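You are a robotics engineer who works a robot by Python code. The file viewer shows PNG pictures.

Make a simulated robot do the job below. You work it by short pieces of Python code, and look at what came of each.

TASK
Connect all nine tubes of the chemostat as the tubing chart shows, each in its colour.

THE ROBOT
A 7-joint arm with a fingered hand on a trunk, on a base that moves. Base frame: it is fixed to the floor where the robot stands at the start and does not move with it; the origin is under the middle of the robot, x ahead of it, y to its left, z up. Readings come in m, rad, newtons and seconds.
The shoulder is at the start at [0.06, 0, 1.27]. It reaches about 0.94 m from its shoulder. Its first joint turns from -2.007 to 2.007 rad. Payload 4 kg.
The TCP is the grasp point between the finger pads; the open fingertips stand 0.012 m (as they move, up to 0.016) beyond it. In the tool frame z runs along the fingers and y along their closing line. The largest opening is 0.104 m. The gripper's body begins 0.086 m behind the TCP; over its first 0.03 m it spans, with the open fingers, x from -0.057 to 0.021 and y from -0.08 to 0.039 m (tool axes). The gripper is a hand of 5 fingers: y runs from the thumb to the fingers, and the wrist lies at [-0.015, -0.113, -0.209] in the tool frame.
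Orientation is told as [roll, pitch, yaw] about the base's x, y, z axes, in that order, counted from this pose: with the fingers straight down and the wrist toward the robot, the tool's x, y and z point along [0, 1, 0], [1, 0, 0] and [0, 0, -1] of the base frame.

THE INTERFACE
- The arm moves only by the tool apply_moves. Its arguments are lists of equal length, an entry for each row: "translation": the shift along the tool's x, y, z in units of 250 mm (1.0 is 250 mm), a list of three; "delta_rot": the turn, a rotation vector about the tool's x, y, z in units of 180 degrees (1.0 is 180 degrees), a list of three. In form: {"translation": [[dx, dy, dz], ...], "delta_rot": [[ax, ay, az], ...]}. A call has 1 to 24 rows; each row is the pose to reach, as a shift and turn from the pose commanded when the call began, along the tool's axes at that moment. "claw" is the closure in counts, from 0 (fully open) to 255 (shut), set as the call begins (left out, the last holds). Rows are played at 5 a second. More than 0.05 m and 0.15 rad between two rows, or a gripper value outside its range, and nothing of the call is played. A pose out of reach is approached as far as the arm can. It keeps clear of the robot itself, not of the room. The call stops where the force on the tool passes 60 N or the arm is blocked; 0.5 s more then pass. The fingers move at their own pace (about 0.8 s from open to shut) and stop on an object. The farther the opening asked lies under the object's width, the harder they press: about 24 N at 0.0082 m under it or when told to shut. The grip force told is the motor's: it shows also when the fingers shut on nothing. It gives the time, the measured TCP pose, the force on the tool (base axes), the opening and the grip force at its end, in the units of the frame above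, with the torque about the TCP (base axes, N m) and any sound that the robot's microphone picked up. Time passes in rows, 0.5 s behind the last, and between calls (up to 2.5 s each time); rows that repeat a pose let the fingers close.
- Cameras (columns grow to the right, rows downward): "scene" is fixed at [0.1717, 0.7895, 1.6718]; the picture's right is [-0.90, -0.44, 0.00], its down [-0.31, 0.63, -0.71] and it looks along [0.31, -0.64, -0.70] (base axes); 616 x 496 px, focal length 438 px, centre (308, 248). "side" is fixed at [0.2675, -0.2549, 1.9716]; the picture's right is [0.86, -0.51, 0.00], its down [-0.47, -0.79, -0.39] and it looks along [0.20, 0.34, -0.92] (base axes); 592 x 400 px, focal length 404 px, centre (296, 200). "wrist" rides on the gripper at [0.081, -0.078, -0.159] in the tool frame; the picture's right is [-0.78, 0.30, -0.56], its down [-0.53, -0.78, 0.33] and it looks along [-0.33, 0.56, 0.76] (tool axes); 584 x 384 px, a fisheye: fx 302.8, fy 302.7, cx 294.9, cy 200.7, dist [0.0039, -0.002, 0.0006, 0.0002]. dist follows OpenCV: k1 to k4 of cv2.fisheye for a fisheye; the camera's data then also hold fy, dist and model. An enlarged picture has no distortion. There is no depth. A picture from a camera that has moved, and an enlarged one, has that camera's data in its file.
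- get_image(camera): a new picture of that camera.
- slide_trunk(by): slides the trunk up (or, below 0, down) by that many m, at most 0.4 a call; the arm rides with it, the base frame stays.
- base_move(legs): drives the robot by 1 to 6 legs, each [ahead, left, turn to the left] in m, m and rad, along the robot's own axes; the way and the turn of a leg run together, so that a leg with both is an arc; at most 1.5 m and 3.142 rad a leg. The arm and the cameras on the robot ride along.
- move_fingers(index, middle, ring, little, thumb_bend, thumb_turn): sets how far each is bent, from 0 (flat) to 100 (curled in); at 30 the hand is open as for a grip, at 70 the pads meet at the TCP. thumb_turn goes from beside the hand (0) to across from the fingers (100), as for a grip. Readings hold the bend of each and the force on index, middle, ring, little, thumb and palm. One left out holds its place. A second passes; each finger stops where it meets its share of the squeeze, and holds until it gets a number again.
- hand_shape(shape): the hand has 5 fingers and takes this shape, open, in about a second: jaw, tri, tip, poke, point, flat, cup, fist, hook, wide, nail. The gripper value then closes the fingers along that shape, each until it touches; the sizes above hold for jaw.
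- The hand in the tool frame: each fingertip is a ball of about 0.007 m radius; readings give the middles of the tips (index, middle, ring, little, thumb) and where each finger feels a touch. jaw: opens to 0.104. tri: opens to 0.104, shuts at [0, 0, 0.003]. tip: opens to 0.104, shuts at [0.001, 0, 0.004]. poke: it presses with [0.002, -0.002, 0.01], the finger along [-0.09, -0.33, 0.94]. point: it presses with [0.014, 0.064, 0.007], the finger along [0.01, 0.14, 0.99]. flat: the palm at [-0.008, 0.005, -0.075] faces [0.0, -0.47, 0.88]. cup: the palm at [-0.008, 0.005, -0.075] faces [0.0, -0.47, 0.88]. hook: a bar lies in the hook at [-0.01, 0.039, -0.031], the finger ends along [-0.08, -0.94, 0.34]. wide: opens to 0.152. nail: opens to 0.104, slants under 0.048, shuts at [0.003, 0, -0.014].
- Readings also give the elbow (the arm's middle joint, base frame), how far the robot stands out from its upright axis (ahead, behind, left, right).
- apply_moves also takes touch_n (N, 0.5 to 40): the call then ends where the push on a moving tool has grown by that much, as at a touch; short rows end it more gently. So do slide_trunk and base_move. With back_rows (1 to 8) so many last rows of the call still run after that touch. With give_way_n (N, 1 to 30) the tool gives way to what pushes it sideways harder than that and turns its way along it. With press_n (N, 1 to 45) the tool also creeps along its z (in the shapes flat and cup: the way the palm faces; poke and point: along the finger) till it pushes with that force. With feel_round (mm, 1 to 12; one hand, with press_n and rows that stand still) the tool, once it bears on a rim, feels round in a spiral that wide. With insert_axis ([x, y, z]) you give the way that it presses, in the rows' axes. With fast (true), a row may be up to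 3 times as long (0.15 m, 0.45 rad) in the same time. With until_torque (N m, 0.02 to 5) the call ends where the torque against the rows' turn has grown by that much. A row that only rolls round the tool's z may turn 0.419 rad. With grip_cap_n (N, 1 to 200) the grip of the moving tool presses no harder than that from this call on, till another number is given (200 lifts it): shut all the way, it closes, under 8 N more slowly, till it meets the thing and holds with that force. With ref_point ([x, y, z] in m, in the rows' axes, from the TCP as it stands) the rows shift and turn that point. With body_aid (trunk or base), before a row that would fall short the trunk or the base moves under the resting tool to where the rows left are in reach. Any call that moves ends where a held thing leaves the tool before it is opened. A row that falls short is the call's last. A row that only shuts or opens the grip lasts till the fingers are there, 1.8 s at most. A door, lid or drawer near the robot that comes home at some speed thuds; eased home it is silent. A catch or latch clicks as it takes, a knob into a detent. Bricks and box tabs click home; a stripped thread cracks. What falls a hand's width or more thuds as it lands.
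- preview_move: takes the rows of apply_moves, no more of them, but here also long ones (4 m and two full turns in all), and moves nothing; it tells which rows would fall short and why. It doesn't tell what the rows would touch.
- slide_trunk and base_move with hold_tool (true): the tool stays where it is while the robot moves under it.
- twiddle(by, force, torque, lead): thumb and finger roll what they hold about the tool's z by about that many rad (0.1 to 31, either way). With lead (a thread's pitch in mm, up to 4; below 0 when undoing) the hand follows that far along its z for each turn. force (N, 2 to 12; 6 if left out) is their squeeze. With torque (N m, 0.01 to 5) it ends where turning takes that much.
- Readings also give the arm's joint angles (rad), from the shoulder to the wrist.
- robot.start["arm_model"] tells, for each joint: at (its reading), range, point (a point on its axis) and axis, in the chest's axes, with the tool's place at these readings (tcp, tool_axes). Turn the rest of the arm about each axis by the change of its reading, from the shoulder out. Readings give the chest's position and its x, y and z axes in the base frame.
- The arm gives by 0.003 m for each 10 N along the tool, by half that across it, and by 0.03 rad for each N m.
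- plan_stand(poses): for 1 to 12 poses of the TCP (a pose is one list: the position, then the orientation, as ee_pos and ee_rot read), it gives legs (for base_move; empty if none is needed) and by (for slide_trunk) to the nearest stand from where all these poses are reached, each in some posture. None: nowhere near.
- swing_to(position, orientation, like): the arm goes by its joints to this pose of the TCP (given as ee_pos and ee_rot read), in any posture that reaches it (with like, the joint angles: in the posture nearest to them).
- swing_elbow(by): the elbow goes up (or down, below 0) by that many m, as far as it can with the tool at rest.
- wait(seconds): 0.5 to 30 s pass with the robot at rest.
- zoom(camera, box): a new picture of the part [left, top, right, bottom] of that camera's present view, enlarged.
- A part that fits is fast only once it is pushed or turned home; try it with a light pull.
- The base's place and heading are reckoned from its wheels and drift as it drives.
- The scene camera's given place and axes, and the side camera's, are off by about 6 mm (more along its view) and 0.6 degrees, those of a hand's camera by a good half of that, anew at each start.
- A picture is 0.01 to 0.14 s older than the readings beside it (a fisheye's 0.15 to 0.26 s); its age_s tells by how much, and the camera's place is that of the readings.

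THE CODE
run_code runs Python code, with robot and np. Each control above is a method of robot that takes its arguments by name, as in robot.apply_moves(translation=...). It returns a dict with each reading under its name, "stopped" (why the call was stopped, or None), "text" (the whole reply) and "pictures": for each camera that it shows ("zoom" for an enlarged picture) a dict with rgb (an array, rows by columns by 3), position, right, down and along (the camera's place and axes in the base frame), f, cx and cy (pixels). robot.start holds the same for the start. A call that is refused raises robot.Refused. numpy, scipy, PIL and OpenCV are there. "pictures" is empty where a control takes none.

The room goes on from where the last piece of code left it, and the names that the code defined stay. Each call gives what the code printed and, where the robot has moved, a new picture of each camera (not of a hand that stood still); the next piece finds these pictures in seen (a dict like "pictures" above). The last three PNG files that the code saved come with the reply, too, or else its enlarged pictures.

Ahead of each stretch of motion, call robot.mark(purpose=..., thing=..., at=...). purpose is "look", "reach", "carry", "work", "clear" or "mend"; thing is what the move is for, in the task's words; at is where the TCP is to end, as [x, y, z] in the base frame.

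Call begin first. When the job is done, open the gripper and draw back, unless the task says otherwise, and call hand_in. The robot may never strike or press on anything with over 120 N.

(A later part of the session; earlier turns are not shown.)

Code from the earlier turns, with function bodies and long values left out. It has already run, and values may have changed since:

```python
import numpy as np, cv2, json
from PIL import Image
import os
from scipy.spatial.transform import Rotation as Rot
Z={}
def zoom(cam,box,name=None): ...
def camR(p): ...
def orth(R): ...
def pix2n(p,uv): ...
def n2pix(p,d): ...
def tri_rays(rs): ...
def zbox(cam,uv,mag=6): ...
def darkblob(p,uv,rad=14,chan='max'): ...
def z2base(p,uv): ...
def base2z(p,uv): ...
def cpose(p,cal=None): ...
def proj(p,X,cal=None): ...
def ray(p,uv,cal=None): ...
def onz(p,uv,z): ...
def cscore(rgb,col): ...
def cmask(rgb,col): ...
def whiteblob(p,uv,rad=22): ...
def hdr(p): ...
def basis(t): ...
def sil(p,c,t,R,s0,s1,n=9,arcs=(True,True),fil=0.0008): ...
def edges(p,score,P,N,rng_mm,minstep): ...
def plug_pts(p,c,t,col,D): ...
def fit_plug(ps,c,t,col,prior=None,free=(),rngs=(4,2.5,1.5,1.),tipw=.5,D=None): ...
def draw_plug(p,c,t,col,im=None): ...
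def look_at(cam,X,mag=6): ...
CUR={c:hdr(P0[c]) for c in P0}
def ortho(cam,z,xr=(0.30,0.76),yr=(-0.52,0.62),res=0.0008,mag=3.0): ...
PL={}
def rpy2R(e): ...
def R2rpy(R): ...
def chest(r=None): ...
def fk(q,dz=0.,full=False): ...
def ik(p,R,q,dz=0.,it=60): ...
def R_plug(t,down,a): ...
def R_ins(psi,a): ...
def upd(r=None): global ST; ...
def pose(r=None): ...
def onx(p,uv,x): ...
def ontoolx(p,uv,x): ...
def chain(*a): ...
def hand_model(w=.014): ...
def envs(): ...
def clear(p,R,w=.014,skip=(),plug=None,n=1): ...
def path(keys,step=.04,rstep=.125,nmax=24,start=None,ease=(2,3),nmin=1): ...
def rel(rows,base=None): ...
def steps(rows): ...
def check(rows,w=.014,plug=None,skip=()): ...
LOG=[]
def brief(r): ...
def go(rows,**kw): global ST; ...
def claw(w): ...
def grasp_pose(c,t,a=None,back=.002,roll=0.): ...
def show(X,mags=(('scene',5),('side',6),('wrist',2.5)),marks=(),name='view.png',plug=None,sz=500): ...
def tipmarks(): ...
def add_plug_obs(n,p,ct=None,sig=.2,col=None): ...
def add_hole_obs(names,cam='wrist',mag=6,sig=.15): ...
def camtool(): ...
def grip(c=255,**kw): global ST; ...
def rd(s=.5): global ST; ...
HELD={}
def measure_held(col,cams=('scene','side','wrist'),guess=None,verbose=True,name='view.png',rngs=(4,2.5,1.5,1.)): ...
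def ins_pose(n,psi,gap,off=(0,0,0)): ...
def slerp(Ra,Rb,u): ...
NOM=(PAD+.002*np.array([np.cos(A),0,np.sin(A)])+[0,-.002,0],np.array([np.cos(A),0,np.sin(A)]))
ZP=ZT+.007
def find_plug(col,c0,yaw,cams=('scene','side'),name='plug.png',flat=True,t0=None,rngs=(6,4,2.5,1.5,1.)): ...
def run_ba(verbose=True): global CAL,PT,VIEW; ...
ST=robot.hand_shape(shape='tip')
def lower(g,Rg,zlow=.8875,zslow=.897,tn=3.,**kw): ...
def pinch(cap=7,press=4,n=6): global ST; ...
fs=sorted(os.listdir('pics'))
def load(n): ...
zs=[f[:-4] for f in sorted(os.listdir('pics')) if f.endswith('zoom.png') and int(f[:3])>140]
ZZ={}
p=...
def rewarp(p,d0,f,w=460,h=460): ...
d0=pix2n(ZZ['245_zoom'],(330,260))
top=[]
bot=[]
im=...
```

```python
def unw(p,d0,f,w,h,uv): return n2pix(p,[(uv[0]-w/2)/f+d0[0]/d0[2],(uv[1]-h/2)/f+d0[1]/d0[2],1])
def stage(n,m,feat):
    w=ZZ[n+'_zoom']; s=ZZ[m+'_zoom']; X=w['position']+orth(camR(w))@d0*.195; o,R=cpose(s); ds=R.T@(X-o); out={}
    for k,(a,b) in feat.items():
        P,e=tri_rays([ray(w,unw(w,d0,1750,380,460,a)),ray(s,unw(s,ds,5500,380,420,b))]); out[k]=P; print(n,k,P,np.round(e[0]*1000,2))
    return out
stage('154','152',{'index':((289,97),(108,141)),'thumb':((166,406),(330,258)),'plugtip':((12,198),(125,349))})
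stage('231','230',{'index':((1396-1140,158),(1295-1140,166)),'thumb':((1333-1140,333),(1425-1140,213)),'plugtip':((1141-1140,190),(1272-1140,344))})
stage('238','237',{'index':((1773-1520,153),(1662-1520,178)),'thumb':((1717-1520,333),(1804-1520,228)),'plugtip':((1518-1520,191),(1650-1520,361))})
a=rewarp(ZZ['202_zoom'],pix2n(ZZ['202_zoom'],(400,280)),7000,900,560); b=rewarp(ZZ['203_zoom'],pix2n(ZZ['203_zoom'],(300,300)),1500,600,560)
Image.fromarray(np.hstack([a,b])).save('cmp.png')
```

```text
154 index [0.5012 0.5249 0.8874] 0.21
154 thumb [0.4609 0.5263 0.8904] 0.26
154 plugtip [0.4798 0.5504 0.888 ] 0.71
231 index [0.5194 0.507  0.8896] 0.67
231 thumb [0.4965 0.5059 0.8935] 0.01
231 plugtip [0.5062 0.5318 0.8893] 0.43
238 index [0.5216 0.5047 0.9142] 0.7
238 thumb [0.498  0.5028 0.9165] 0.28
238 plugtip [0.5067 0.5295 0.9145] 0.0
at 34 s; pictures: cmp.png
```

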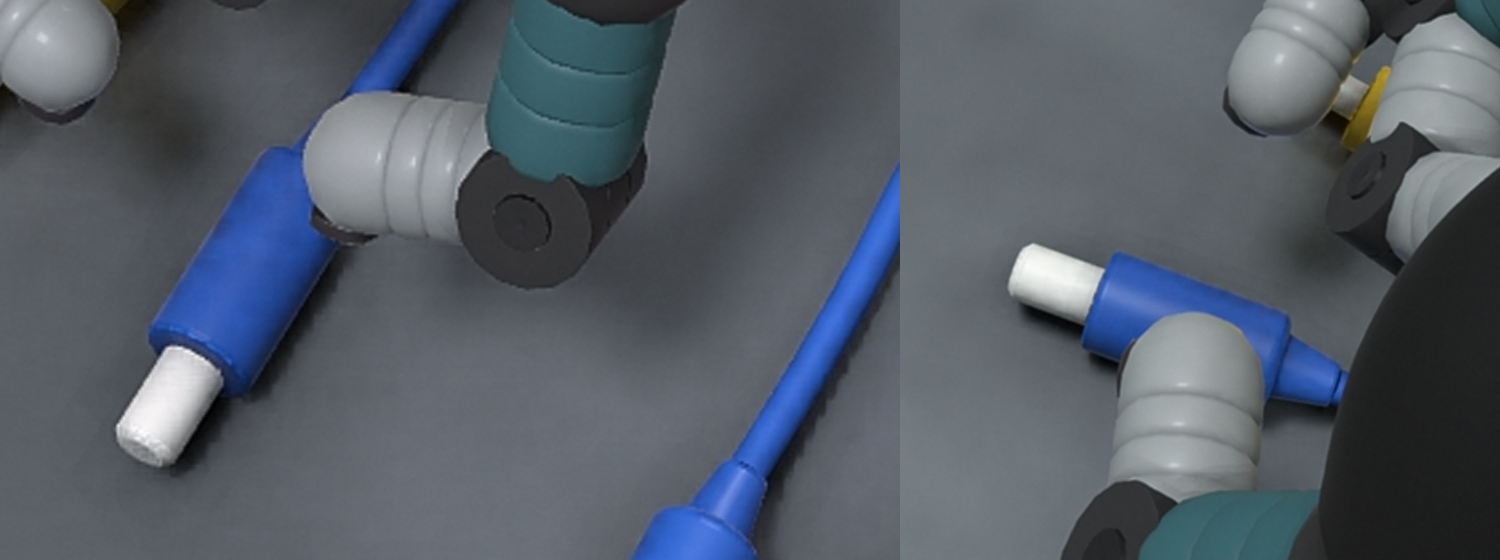

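```python
a=ortho('scene',ZP-.004,xr=(.33,.66),yr=(.12,.60),res=.0006)
Image.fromarray(a).save('top.png')
c0=onz(CUR['scene'],(217,383),ZP); PL['BLb']=find_plug('B',c0,0,cams=('scene','wrist'),name='p1.png')
c0=onz(CUR['scene'],(247,408),ZP); PL['BLa']=find_plug('B',c0,0,cams=('scene','wrist'),name='p2.png')
```

```text
plug [0.5288 0.4801 0.8699] [ 0.1093  0.994  -0.0004] yaw 6.3 inl 37 54 0.28
plug [0.4466 0.502  0.878 ] [-0.0423  0.9988 -0.0231] yaw -2.4 inl 50 56 0.18
at 34 s; pictures: top.png, p1.png, p2.png
```

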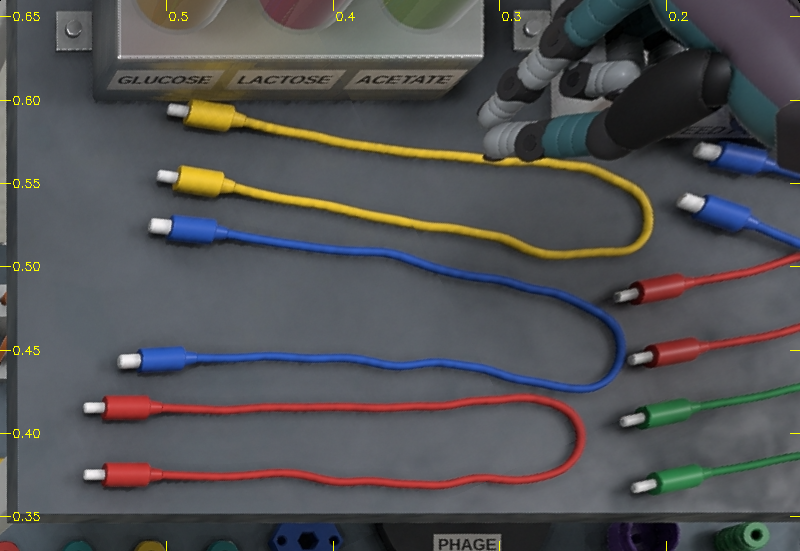

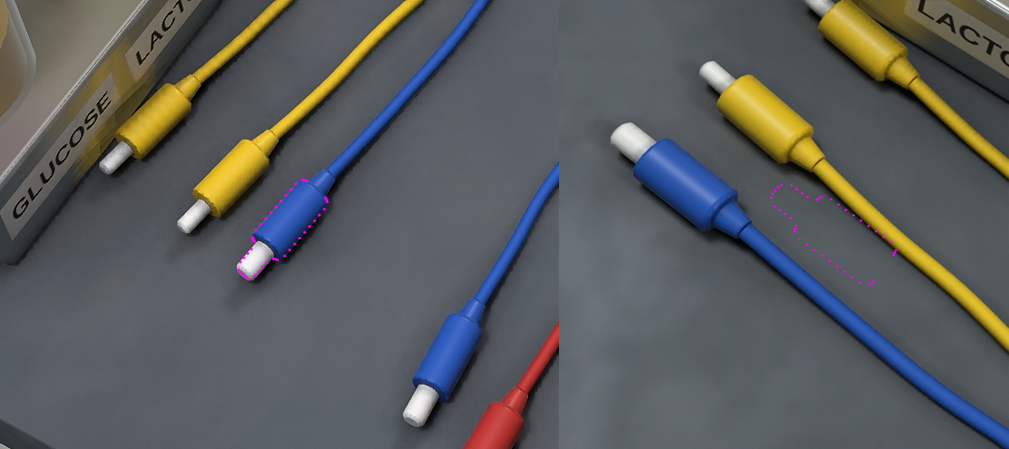

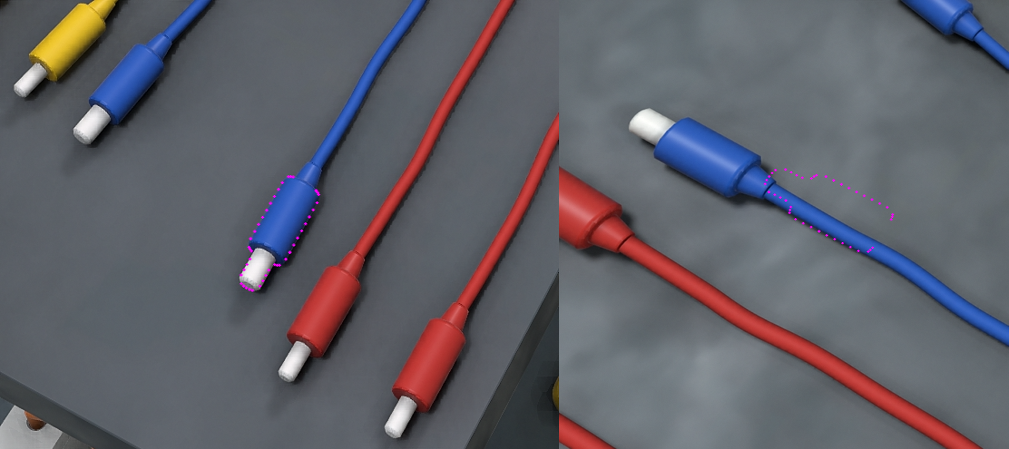

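```python
print(CUR['wrist']['position'],pose()[0])
rd(.5); print(CUR['wrist']['position'],camtool())
c0=onz(CUR['scene'],(217,383),ZP); PL['BLb']=find_plug('B',c0,0,cams=('scene','wrist'),name='p1.png')
c0=onz(CUR['scene'],(247,408),ZP); PL['BLa']=find_plug('B',c0,0,cams=('scene','wrist'),name='p2.png')
```

```text
[0.4123 0.4066 1.2151] [0.5042 0.3991 1.0427]
t 34.0 stop None pos [0.5026, 0.3992, 1.0443] F [-0.7, 0.2, -0.3] T [0.0, 0.01, -0.02] w 0.0 grip 6.8 ff [0.0, 0.1, 0.0, 0.1, 0.0, 0.1]
  q [-1.183, 0.892, -0.602, 1.775, -0.691, -0.271, 1.689] elbow [0.1625, 0.2521, 1.4891] trunk [-0.851, 0.139] tips [0.0021, 0.0039, 0.0037] [-0.0001, -0.0074, 0.0033]
  > mean force: [-0.21, 0.14, -0.28]
[0.4117 0.4072 1.2143] (array([ 0.0823, -0.0782, -0.156 ]), array([-0.6742,  0.6725,  2.5072]))
plug [0.5198 0.4878 0.8896] [ 0.1186  0.9927 -0.0211] yaw 6.8 inl 76 86 0.19
plug [0.4429 0.5061 0.8888] [-0.0529  0.9983  0.0233] yaw -3.0 inl 72 85 0.18
at 34 s; pictures: scene, wrist, side, p1.png, p2.png
```

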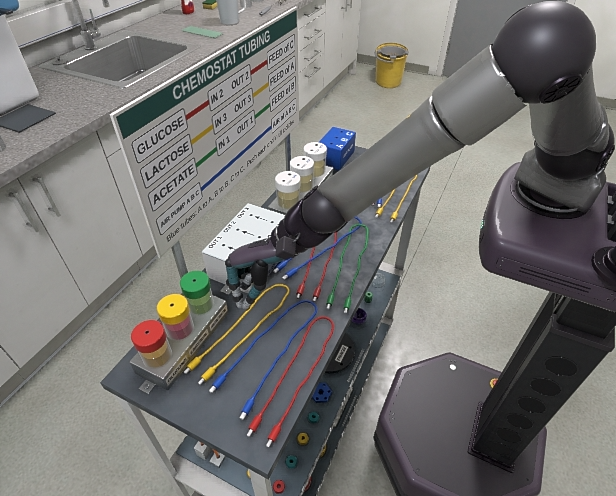

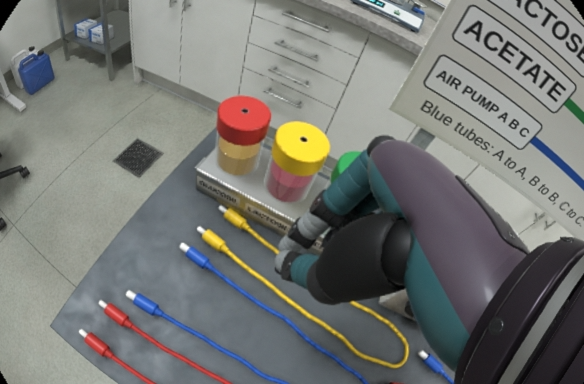

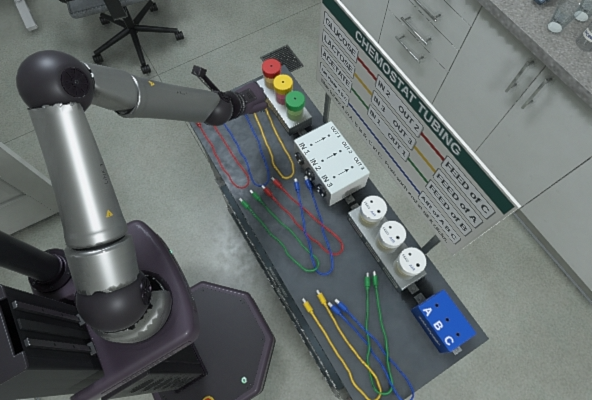

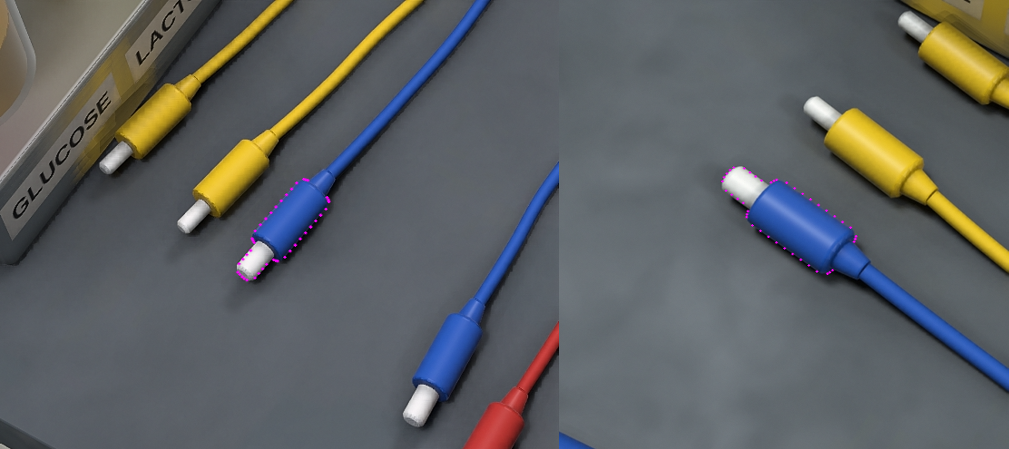

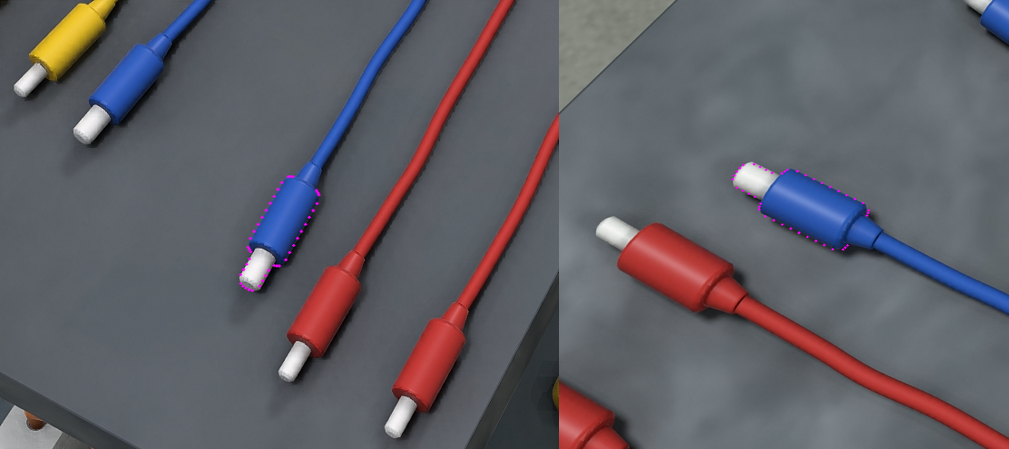

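```python
c,t=PL['BLa']; c=np.array([c[0],c[1],ZP]); t=np.array([t[0],t[1],0])
g,Rg=grasp_pose(c,t,back=.003,roll=np.radians(1.)); g=g+Rg[:,1]*.0012
robot.mark(purpose='mend',thing='blue tube, first end',at=g.tolist())
go(path([(g+[0,-.01,.09],Rg),(g+[0,0,.018],Rg)]),claw=claw(.020))
ps=show(pose()[0],marks=tipmarks(),mags=(('scene',6),('wrist',4)),sz=600,plug=(*PL['BLa'],'B'))
```

```text
t 36.2 stop None pos [0.4455, 0.5003, 0.9094] F [-0.5, 0.7, -0.3] T [-0.04, 0.03, 0.0] w 0.0187 grip 0.0 ff [0.0, 0.1, 0.0, 0.1, 0.0, 0.0]
  q [-1.37, 1.325, -0.613, 1.552, -0.218, -0.386, 1.799] elbow [0.1288, 0.3353, 1.3562] trunk [-0.851, 0.139] tips [0.0, 0.0179, 0.004] [0.0004, -0.0178, 0.0034]
  > joints allow a turn about the tool's z of: [2.618, -1.745]
  off [ 0.0555 -0.3419  1.1391] [-0.23  0.02 -0.11]
at 36 s; pictures: scene, wrist, side, view.png
```

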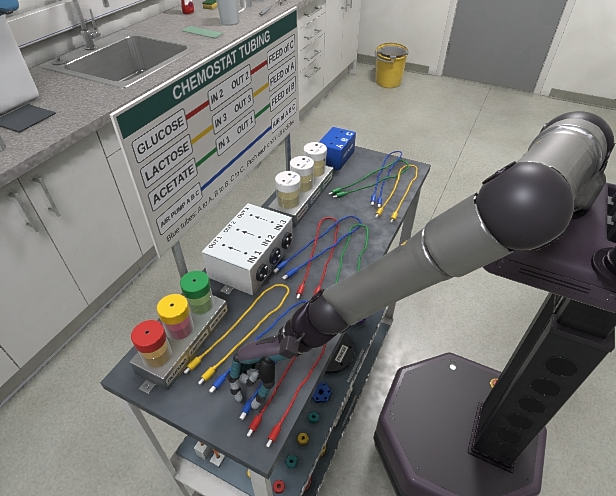

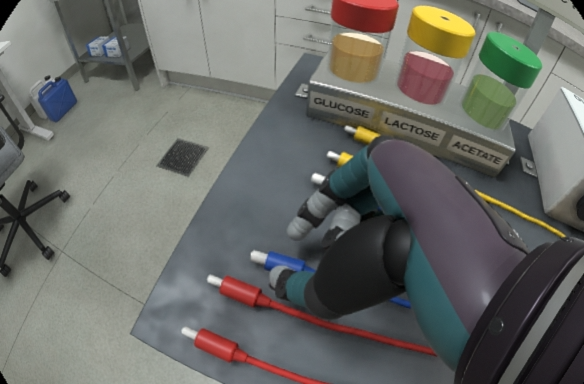

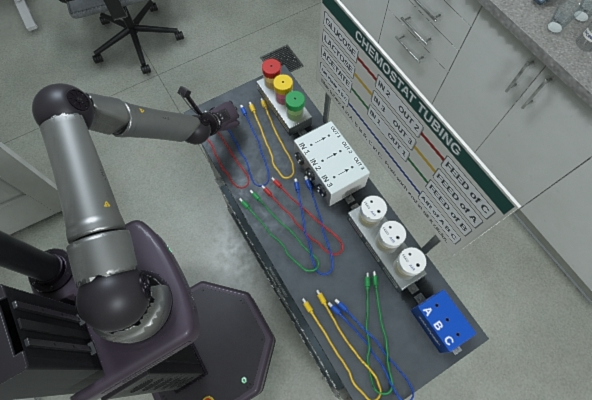

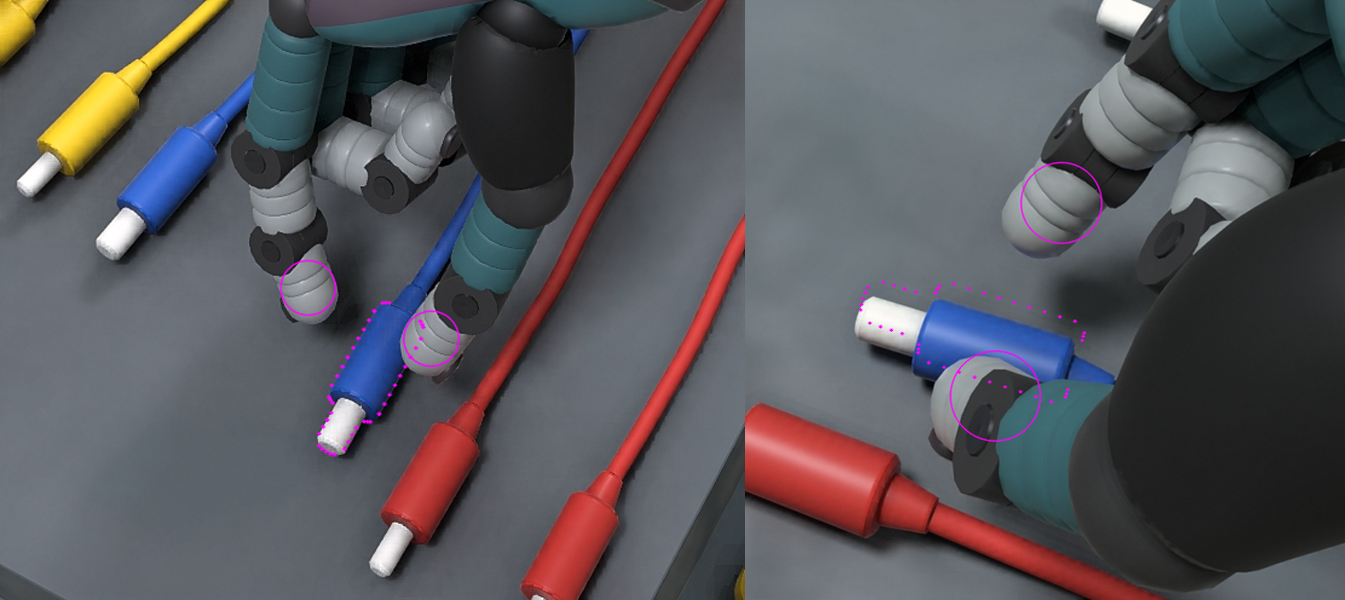

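```python
print(camtool()); p=ps[1]; print(p['position'],CUR['wrist']['position'],p['age_s'])
for i in range(3):
    upd(); print(camtool(),CUR['wrist']['position'])
ps=show(pose()[0],marks=tipmarks(),mags=(('scene',6),('wrist',4)),sz=500,plug=(*PL['BLa'],'B'))
```

```text
(array([ 0.0823, -0.0796, -0.1557]), array([-0.6717,  0.6692,  2.5087]))
[0.3699 0.4813 1.0863] [0.3699 0.4813 1.0863] 0.247
(array([ 0.0823, -0.0796, -0.1557]), array([-0.6717,  0.6692,  2.5087])) [0.3699 0.4813 1.0863]
(array([ 0.0823, -0.0796, -0.1557]), array([-0.6717,  0.6692,  2.5087])) [0.3699 0.4813 1.0863]
(array([ 0.0823, -0.0796, -0.1557]), array([-0.6717,  0.6692,  2.5087])) [0.3699 0.4813 1.0863]
at 36 s; pictures: view.png
```

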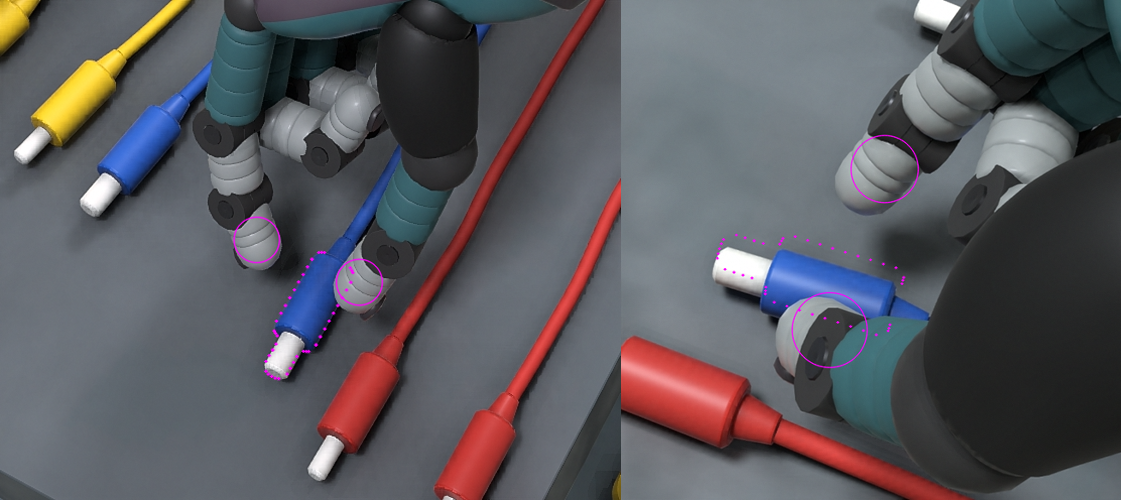

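```python
HE=(np.array([.0822,-.0781,-.157]),Rot.from_rotvec([-.674,.670,2.507]).as_matrix())
def tie(p):
    if p['cam']=='wrist':
        o,R=pose(); p['told']=(p['position'],camR(p)); p['position']=o+R@HE[0]; p['right'],p['down'],p['along']=(R@HE[1]).T
    return p
def zoom(cam,box,name=None):
    p=robot.zoom(camera=cam,box=[float(b) for b in box])['pictures']['zoom']; p['cam']=cam; tie(p)
    if name: Z[name]=p
    return p
def upd(r=None):
    global ST
    if r is not None: ST=r
    for c in ('scene','side','wrist'):
        p=robot.get_image(camera=c)['pictures'][c]; p['cam']=c; CUR[c]=tie(p)
upd()
PL['BLa']=find_plug('B',PL['BLa'][0],-3,cams=('scene',),name=None)
c,t=PL['BLa']; c=np.array([c[0],c[1],ZP]); t=np.array([t[0],t[1],0])
g,Rg=grasp_pose(c,t,back=.003,roll=np.radians(1.))
lower(g,Rg,tn=2.5)
WB=[215,205,335,305]; W=[zoom('wrist',WB)]
def shut(cap,n=5):
    global ST
    ST=robot.apply_moves(translation=[[0,0,0]]*n,delta_rot=[[0,0,0]]*n,claw=255,grip_cap_n=cap); LOG.append({k:v for k,v in ST.items() if k!='pictures'}); brief(ST); upd()
shut(12); W.append(zoom('wrist',WB))
p_,R_=pose()
go([(p_+[0,0,z],R_) for z in(.004,.009,.015,.015)]); W.append(zoom('wrist',WB))
Image.fromarray(np.hstack([w['rgb'] for w in W])).save('cmp.png')
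if ST['stopped'] is None: measure_held('B',cams=('scene','wrist'),guess=NOM)
```

```text
plug [0.4434 0.5055 0.8873] [-0.0838  0.9925  0.0895] yaw -4.8 inl 30 37 0.21
t 38.1 stop stopped in row 7: the force on the tool changed by as much as was asked; the commanded pose now lies on the row's line, as far along as the tool got pos [0.4456, 0.4997, 0.8928] F [-0.2, 0.0, 0.7] T [0.01, 0.03, 0.01] w 0.0214 grip 0.0 ff [0.3, 0.0, 0.1, 0.0, 0.0, 0.0]
  q [-1.349, 1.367, -0.604, 1.529, -0.213, -0.433, 1.778] elbow [0.133, 0.3327, 1.3411] trunk [-0.85, 0.14] tips [0.0, 0.0179, 0.004] [0.0004, -0.0178, 0.0034]
  > touch: [[-0.0053, 0.0172, 0.0115], -, -, -, -]
  > joints allow a turn about the tool's z of: [2.618, -1.571]
  > stopped in row 7: the force on the tool changed by as much as was asked; the commanded pose now lies on the row's line, as far along as the tool got
  off [ 0.7282 -0.3746  3.8   ] [0.35 0.   0.04]
t 40.2 stop None pos [0.4457, 0.4996, 0.8933] F [0.1, -0.6, 1.2] T [-0.02, -0.03, 0.0] w 0.0076 grip 12.2 ff [10.8, 0.1, 0.1, 0.1, 10.9, 0.0]
  q [-1.351, 1.367, -0.604, 1.529, -0.213, -0.433, 1.778] elbow [0.133, 0.3327, 1.3411] trunk [-0.85, 0.14] tips [0.0001, 0.0086, 0.0043] [0.0, -0.0117, 0.0031]
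  > mean force: [0.04, -0.19, 0.85]
  > touch: [[0.0003, 0.0044, 0.0047], -, -, -, [-0.001, -0.0083, 0.0043]]
  > joints allow a turn about the tool's z of: [2.618, -1.571]
t 41.2 stop None pos [0.4455, 0.5011, 0.9076] F [0.2, 0.2, 0.1] T [-0.01, -0.02, 0.01] w 0.0076 grip 11.5 ff [9.9, 0.1, 0.1, 0.0, 10.2, 0.0]
  q [-1.349, 1.325, -0.599, 1.555, -0.232, -0.424, 1.772] elbow [0.1355, 0.3304, 1.3545] trunk [-0.85, 0.14] tips [0.0001, 0.0086, 0.0043] [0.0, -0.0117, 0.0031]
  > touch: [[0.0002, 0.0049, 0.0057], -, -, -, [-0.0006, -0.0079, 0.004]]
  > joints allow a turn about the tool's z of: [2.618, -1.745]
  off [-0.2  1.5 -0.7] [-0.1  -0.12 -0.06]
plug in tool [ 1.8266 -2.7094  6.2638] a 30.8 side -1.8 | inl 55 68 0.24 | world [0.4423 0.5058 0.9034] [-0.1138  0.9926  0.0421]
at 41 s; pictures: scene, wrist, side, cmp.png, view.png
```

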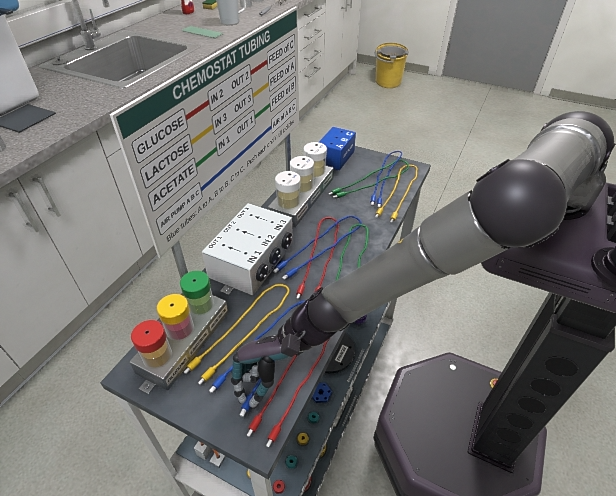

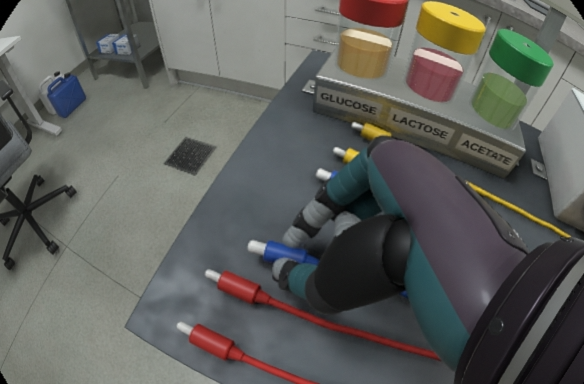

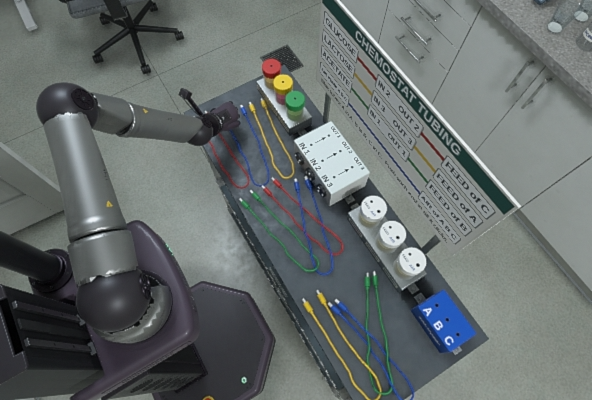

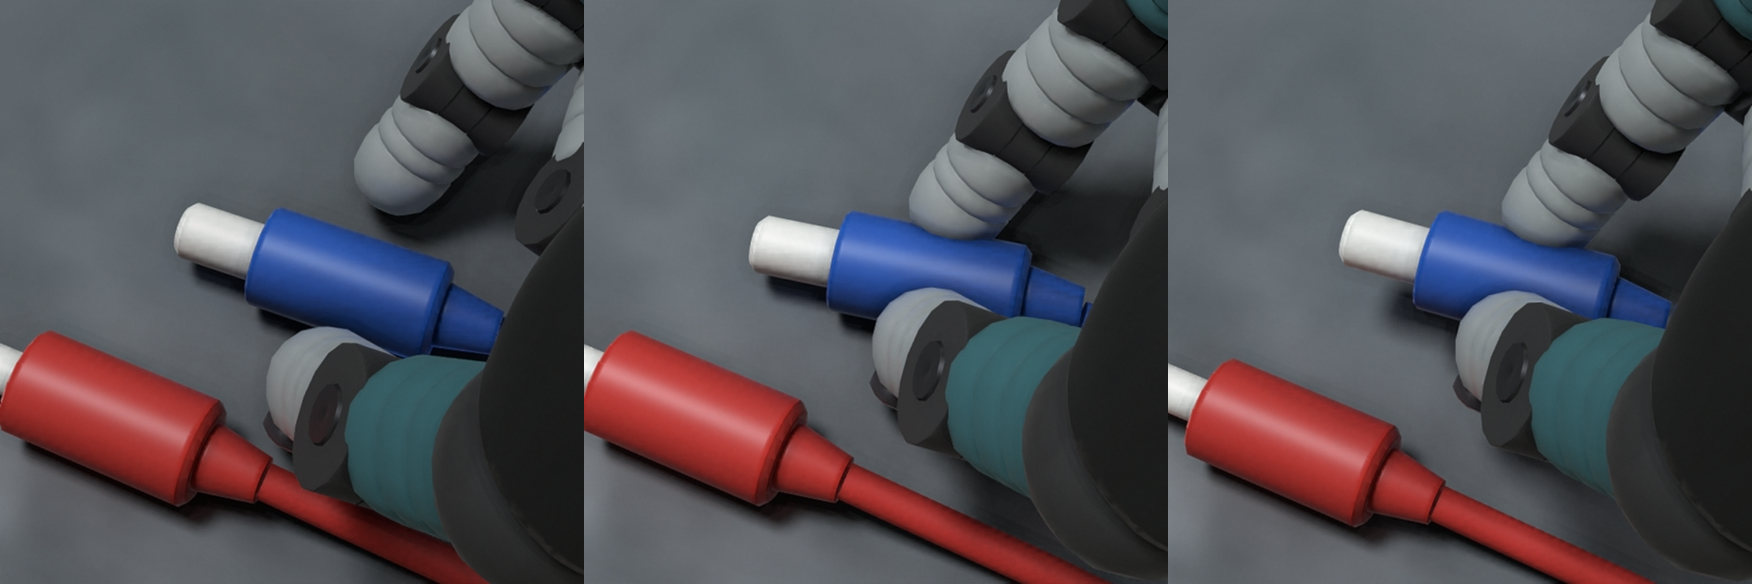

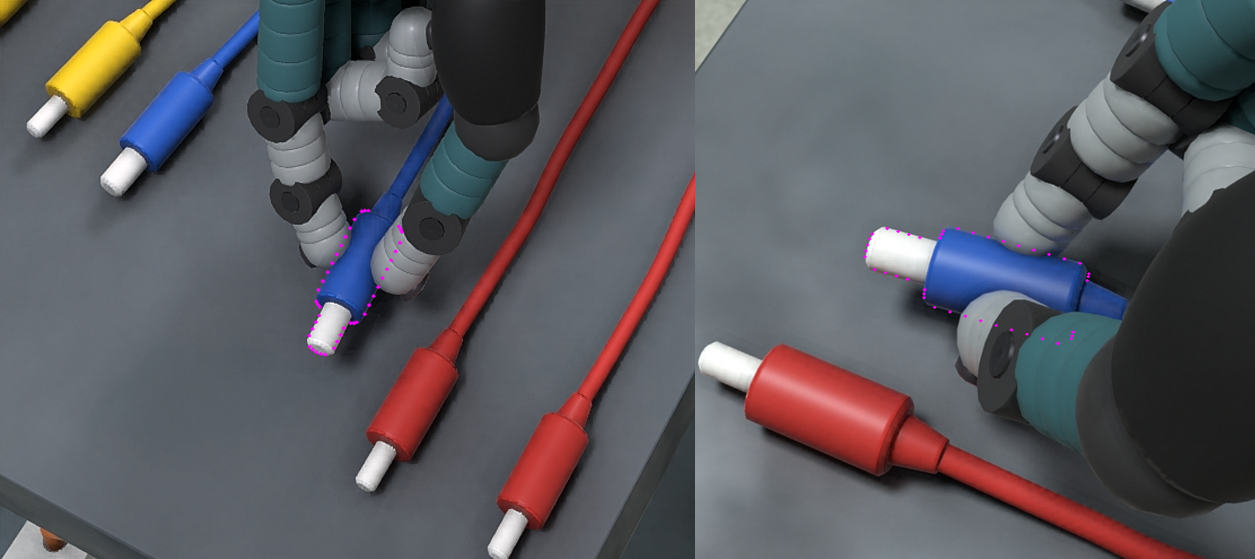

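```python
p_,R_=pose(); h,Rh=ins_pose('AC',-35,.02)
robot.mark(purpose='carry',thing='blue tube end to AIR of column C',at=(h-[0,0,.032]).tolist())
rows=path([(p_+[0,-.01,.045],slerp(R_,Rh,.05)),(p_+[.005,-.10,.075],slerp(R_,Rh,.25))],step=.02,rstep=.08)
go(rows)
W=[W[-1],zoom('wrist',WB)]
Image.fromarray(np.hstack([w['rgb'] for w in W])).save('cmp.png')
if ST['stopped'] is None: measure_held('B',cams=('scene','wrist'),rngs=(8,6,4,2.5,1.5,1))
```

```text
t 43.6 stop None pos [0.4498, 0.4012, 0.9824] F [0.3, 0.3, -0.2] T [-0.01, 0.03, 0.02] w 0.0075 grip 12.1 ff [10.0, 0.1, 0.1, 0.1, 10.2, 0.0]
  q [-1.477, 1.114, -0.792, 1.847, -0.466, -0.351, 1.571] elbow [0.0895, 0.3116, 1.4239] trunk [-0.85, 0.14] tips [0.0001, 0.0086, 0.0043] [0.0, -0.0117, 0.0031]
  > touch: [[0.0002, 0.0055, 0.0056], -, -, -, [-0.0011, -0.0087, 0.0035]]
  > joints allow a turn about the tool's z of: [2.967, -5.411]
  off [-0.7  0.1 -0.2] [-0.08  0.46 -0.1 ]
plug in tool [ 2.4409 -3.4624  4.455 ] a 39.3 side 2.8 | inl 42 63 0.28 | world [0.4461 0.4036 0.9781] [-0.1311  0.8773 -0.4617]
at 44 s; pictures: scene, wrist, side, cmp.png, view.png
```

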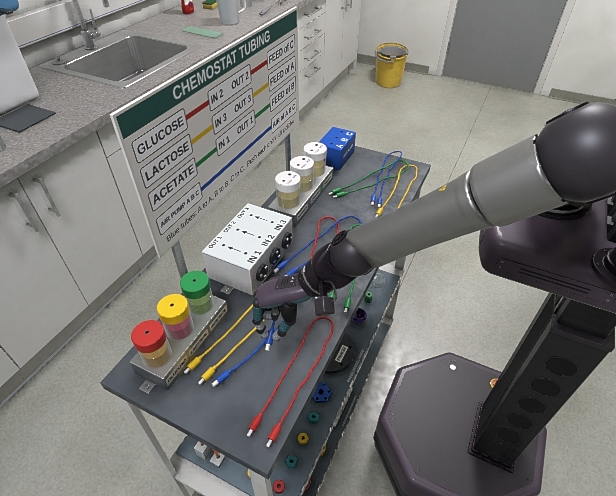

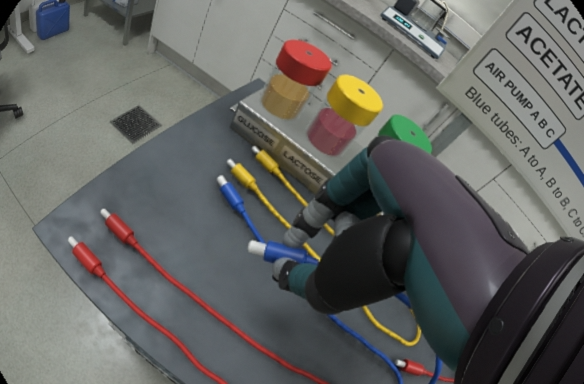

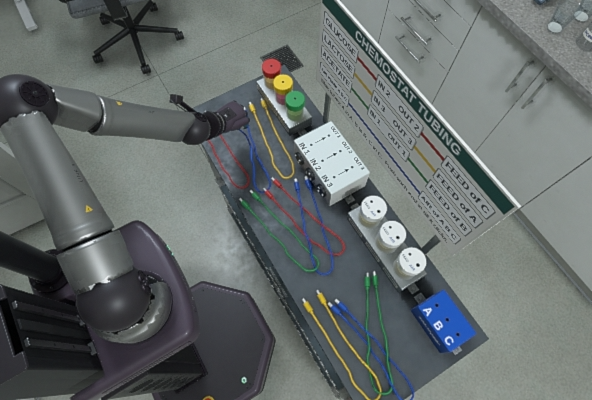

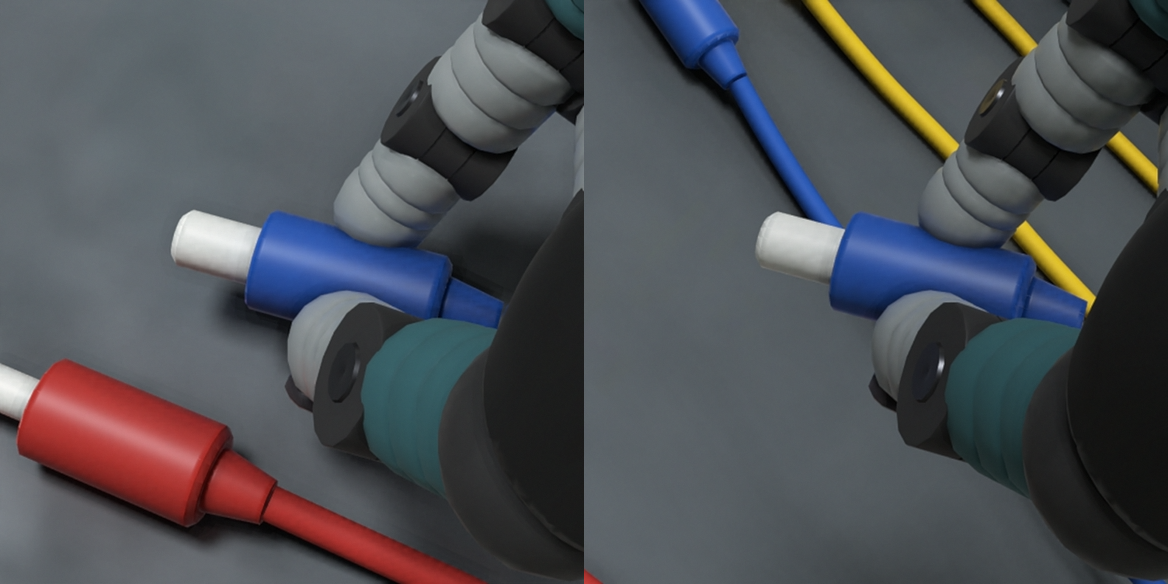

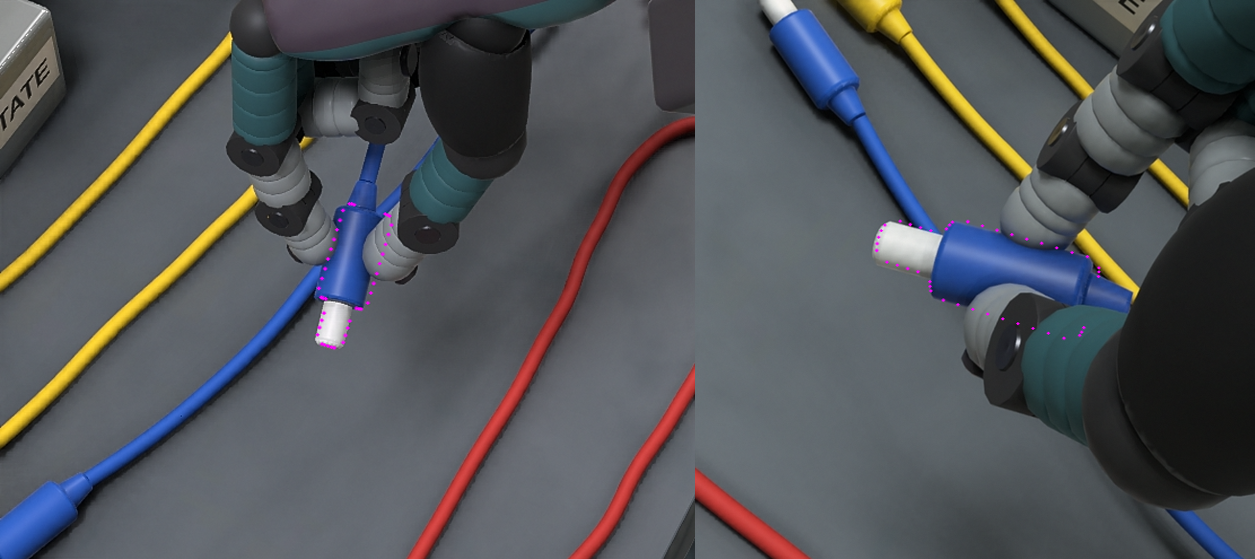

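```python
HELD.update(c=np.array([.0018,-.0022,.0060]),t=np.array([np.cos(np.radians(31)),-.02,np.sin(np.radians(31))])); HELD['t']/=np.linalg.norm(HELD['t'])
p_,R_=pose(); h,Rh=ins_pose('AC',-35,.018)
rows=path([(np.array([.47,.27,1.09]),slerp(R_,Rh,.25)),(np.array([.52,-.10,1.12]),slerp(R_,Rh,.9)),(h+[-.02,0,.06],Rh),(h,Rh)],step=.036,rstep=.1)
check(rows,plug=(HELD['c'],HELD['t']))
go(rows)
W=[W[-1],zoom('wrist',WB)]
Image.fromarray(np.hstack([w['rgb'] for w in W])).save('cmp.png')
p_,R_=pose()
ps=show(p_+[0,0,-.015],mags=(('scene',6),('side',6),('wrist',3)),marks=[(PT['AC'],.004),(PT['FC'],.003)],plug=(p_+R_@HELD['c'],R_@HELD['t'],'B'))
```

```text
rows 23 steps [0.035 0.082] least clearance 22 (0.018, 'colC', 'ptip') end (0.018, 'colC', 'ptip')
every row is in reach
fingertips at the last pose, as now bent (base frame): [[0.653, -0.198, 1.049], [0.606, -0.179, 1.089], [0.606, -0.183, 1.107], [0.607, -0.186, 1.119], [0.64, -0.215, 1.05]]
t 47.9 stop stopped in row 20: the held thing left the tool; the commanded pose is now the measured one pos [0.5581, -0.1298, 1.1168] F [0.6, 0.0, -0.7] T [0.0, 0.0, 0.02] w 0.0001 grip 0.1 ff [0.1, 0.1, 0.0, 0.0, 0.0, 0.0]
  q [-0.661, 1.412, -1.405, 2.185, -0.48, -1.513, 0.23] elbow [0.333, 0.2155, 1.3227] trunk [-0.85, 0.14] tips [0.0019, 0.0021, 0.0032] [-0.0006, -0.0088, 0.004]
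  > joints allow a turn about the tool's z of: [6.283, -1.92]
  > stopped in row 20: the held thing left the tool; the commanded pose is now the measured one
  off [-86.2627  74.3057  64.2627] [ 4.36  2.59 -1.88]
at 49 s; pictures: scene, wrist, side, cmp.png, view.png
```

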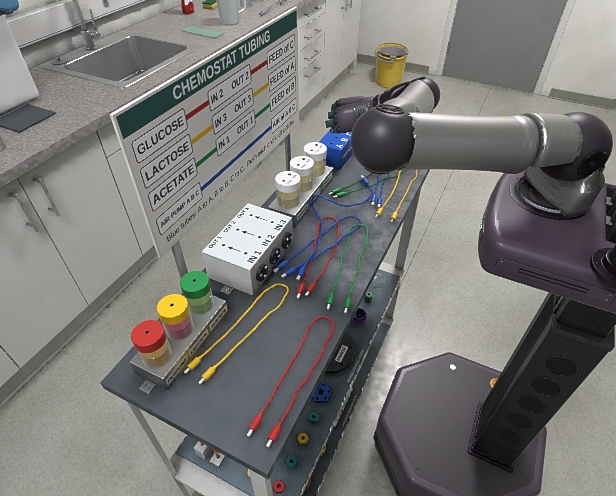

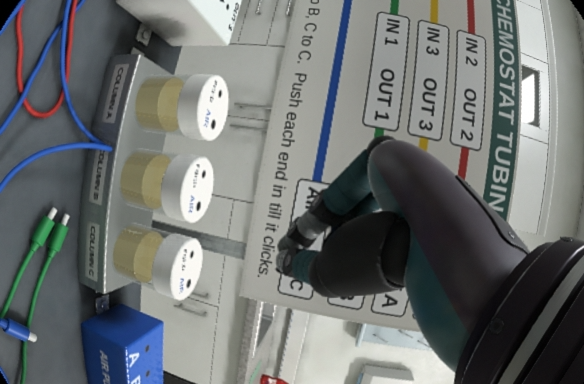

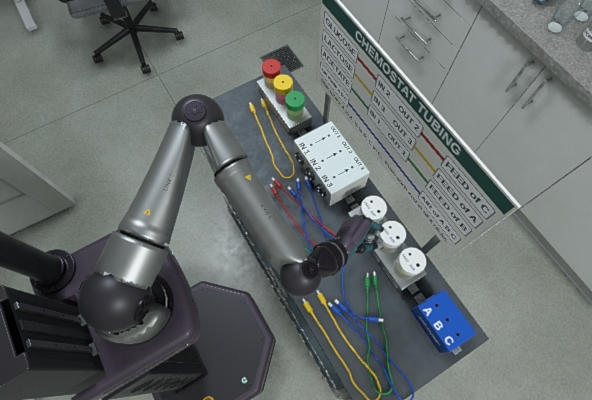

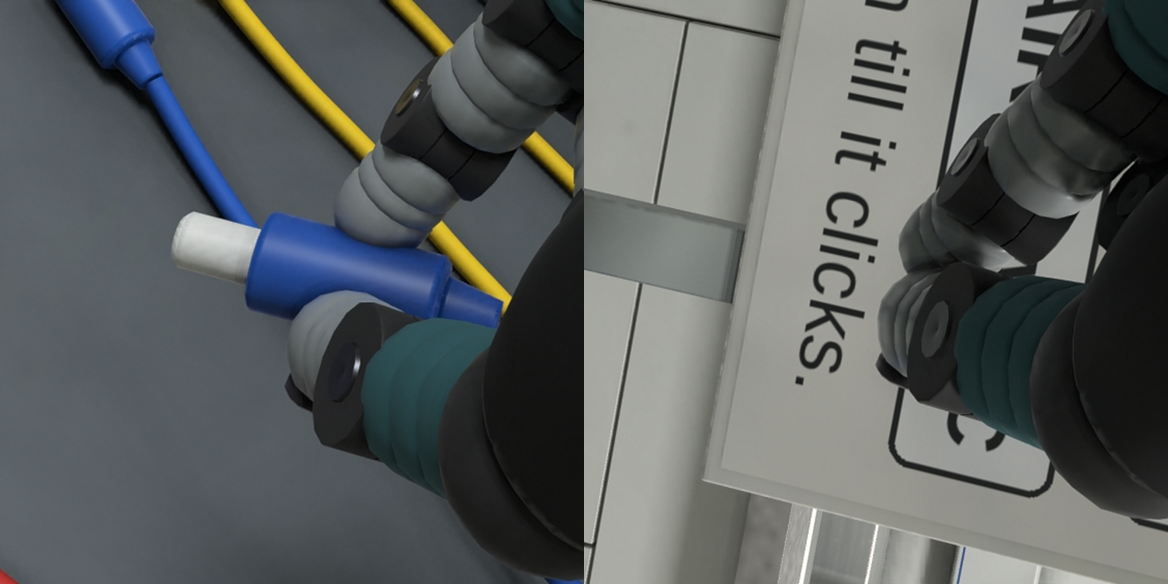

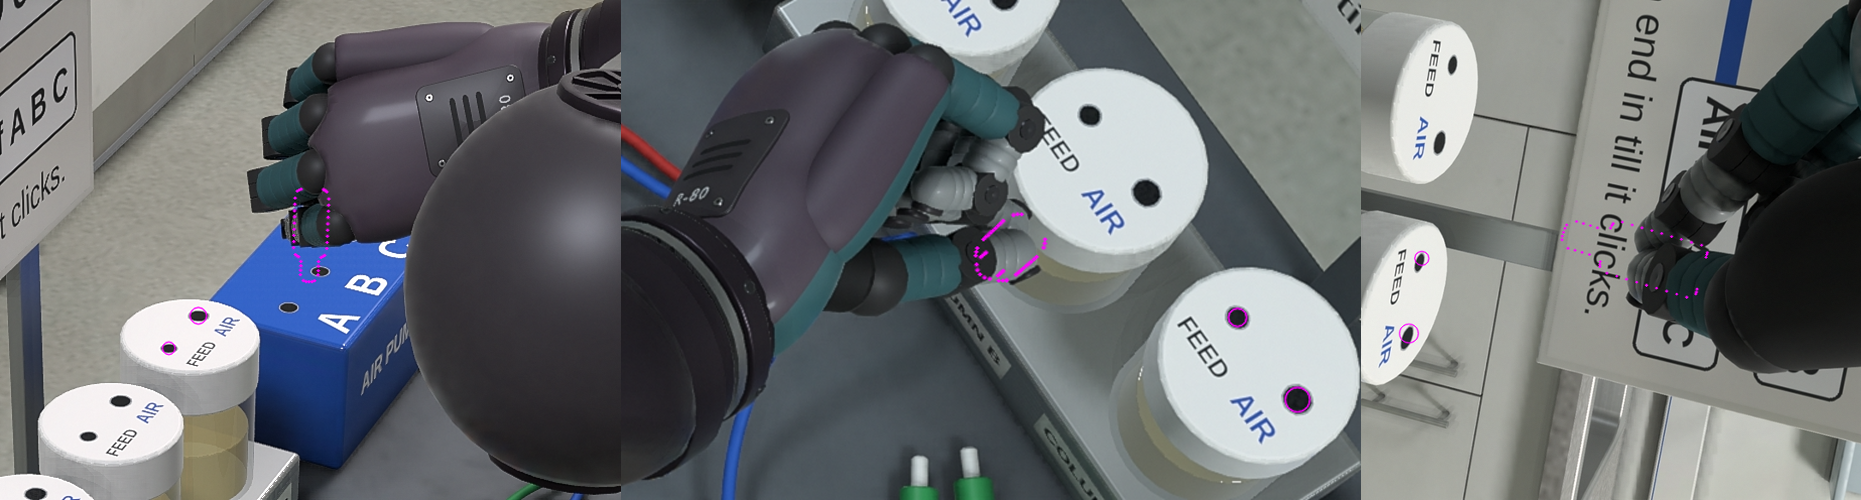

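```python
rd(.5)
Image.fromarray(ortho('side',ZP-.004,xr=(.33,.72),yr=(-.48,.36),res=.0006,mag=4)).save('top_side.png')
Image.fromarray(ortho('scene',ZP-.004,xr=(.33,.72),yr=(-.48,.36),res=.0006,mag=4)).save('top_scene.png')
add_hole_obs(['FA','AA','FB','AB','FC','AC'],sig=.25)
Image.fromarray(np.hstack([Z['o_'+n][0]['rgb'] for n in('AA','AB','AC')])).save('w.png')
```

```text
t 51.6 stop None pos [0.5589, -0.13, 1.1167] F [-0.3, -0.2, -0.6] T [0.0, -0.03, -0.02] w 0.0001 grip 11.9 ff [0.0, 0.0, 0.0, 0.0, 0.1, 0.0]
  q [-0.663, 1.41, -1.405, 2.183, -0.482, -1.511, 0.232] elbow [0.3293, 0.2086, 1.3254] trunk [-0.85, 0.14] tips [0.0022, 0.0038, 0.0043] [-0.0009, -0.0083, 0.0041]
  > mean force: [0.21, 0.36, -0.26]
FA wrist off mm [-0.96  1.77] area 22.8
AA wrist off mm [-0.91  1.57] area 35.3
FB wrist off mm [-0.85  1.48] area 20.7
AB wrist off mm [-0.89  1.41] area 33.2
FC wrist off mm [-0.91  1.48] area 21.5
AC wrist off mm [-0.83  1.62] area 36.3
at 55 s; pictures: scene, wrist, side, top_side.png, top_scene.png, w.png
```

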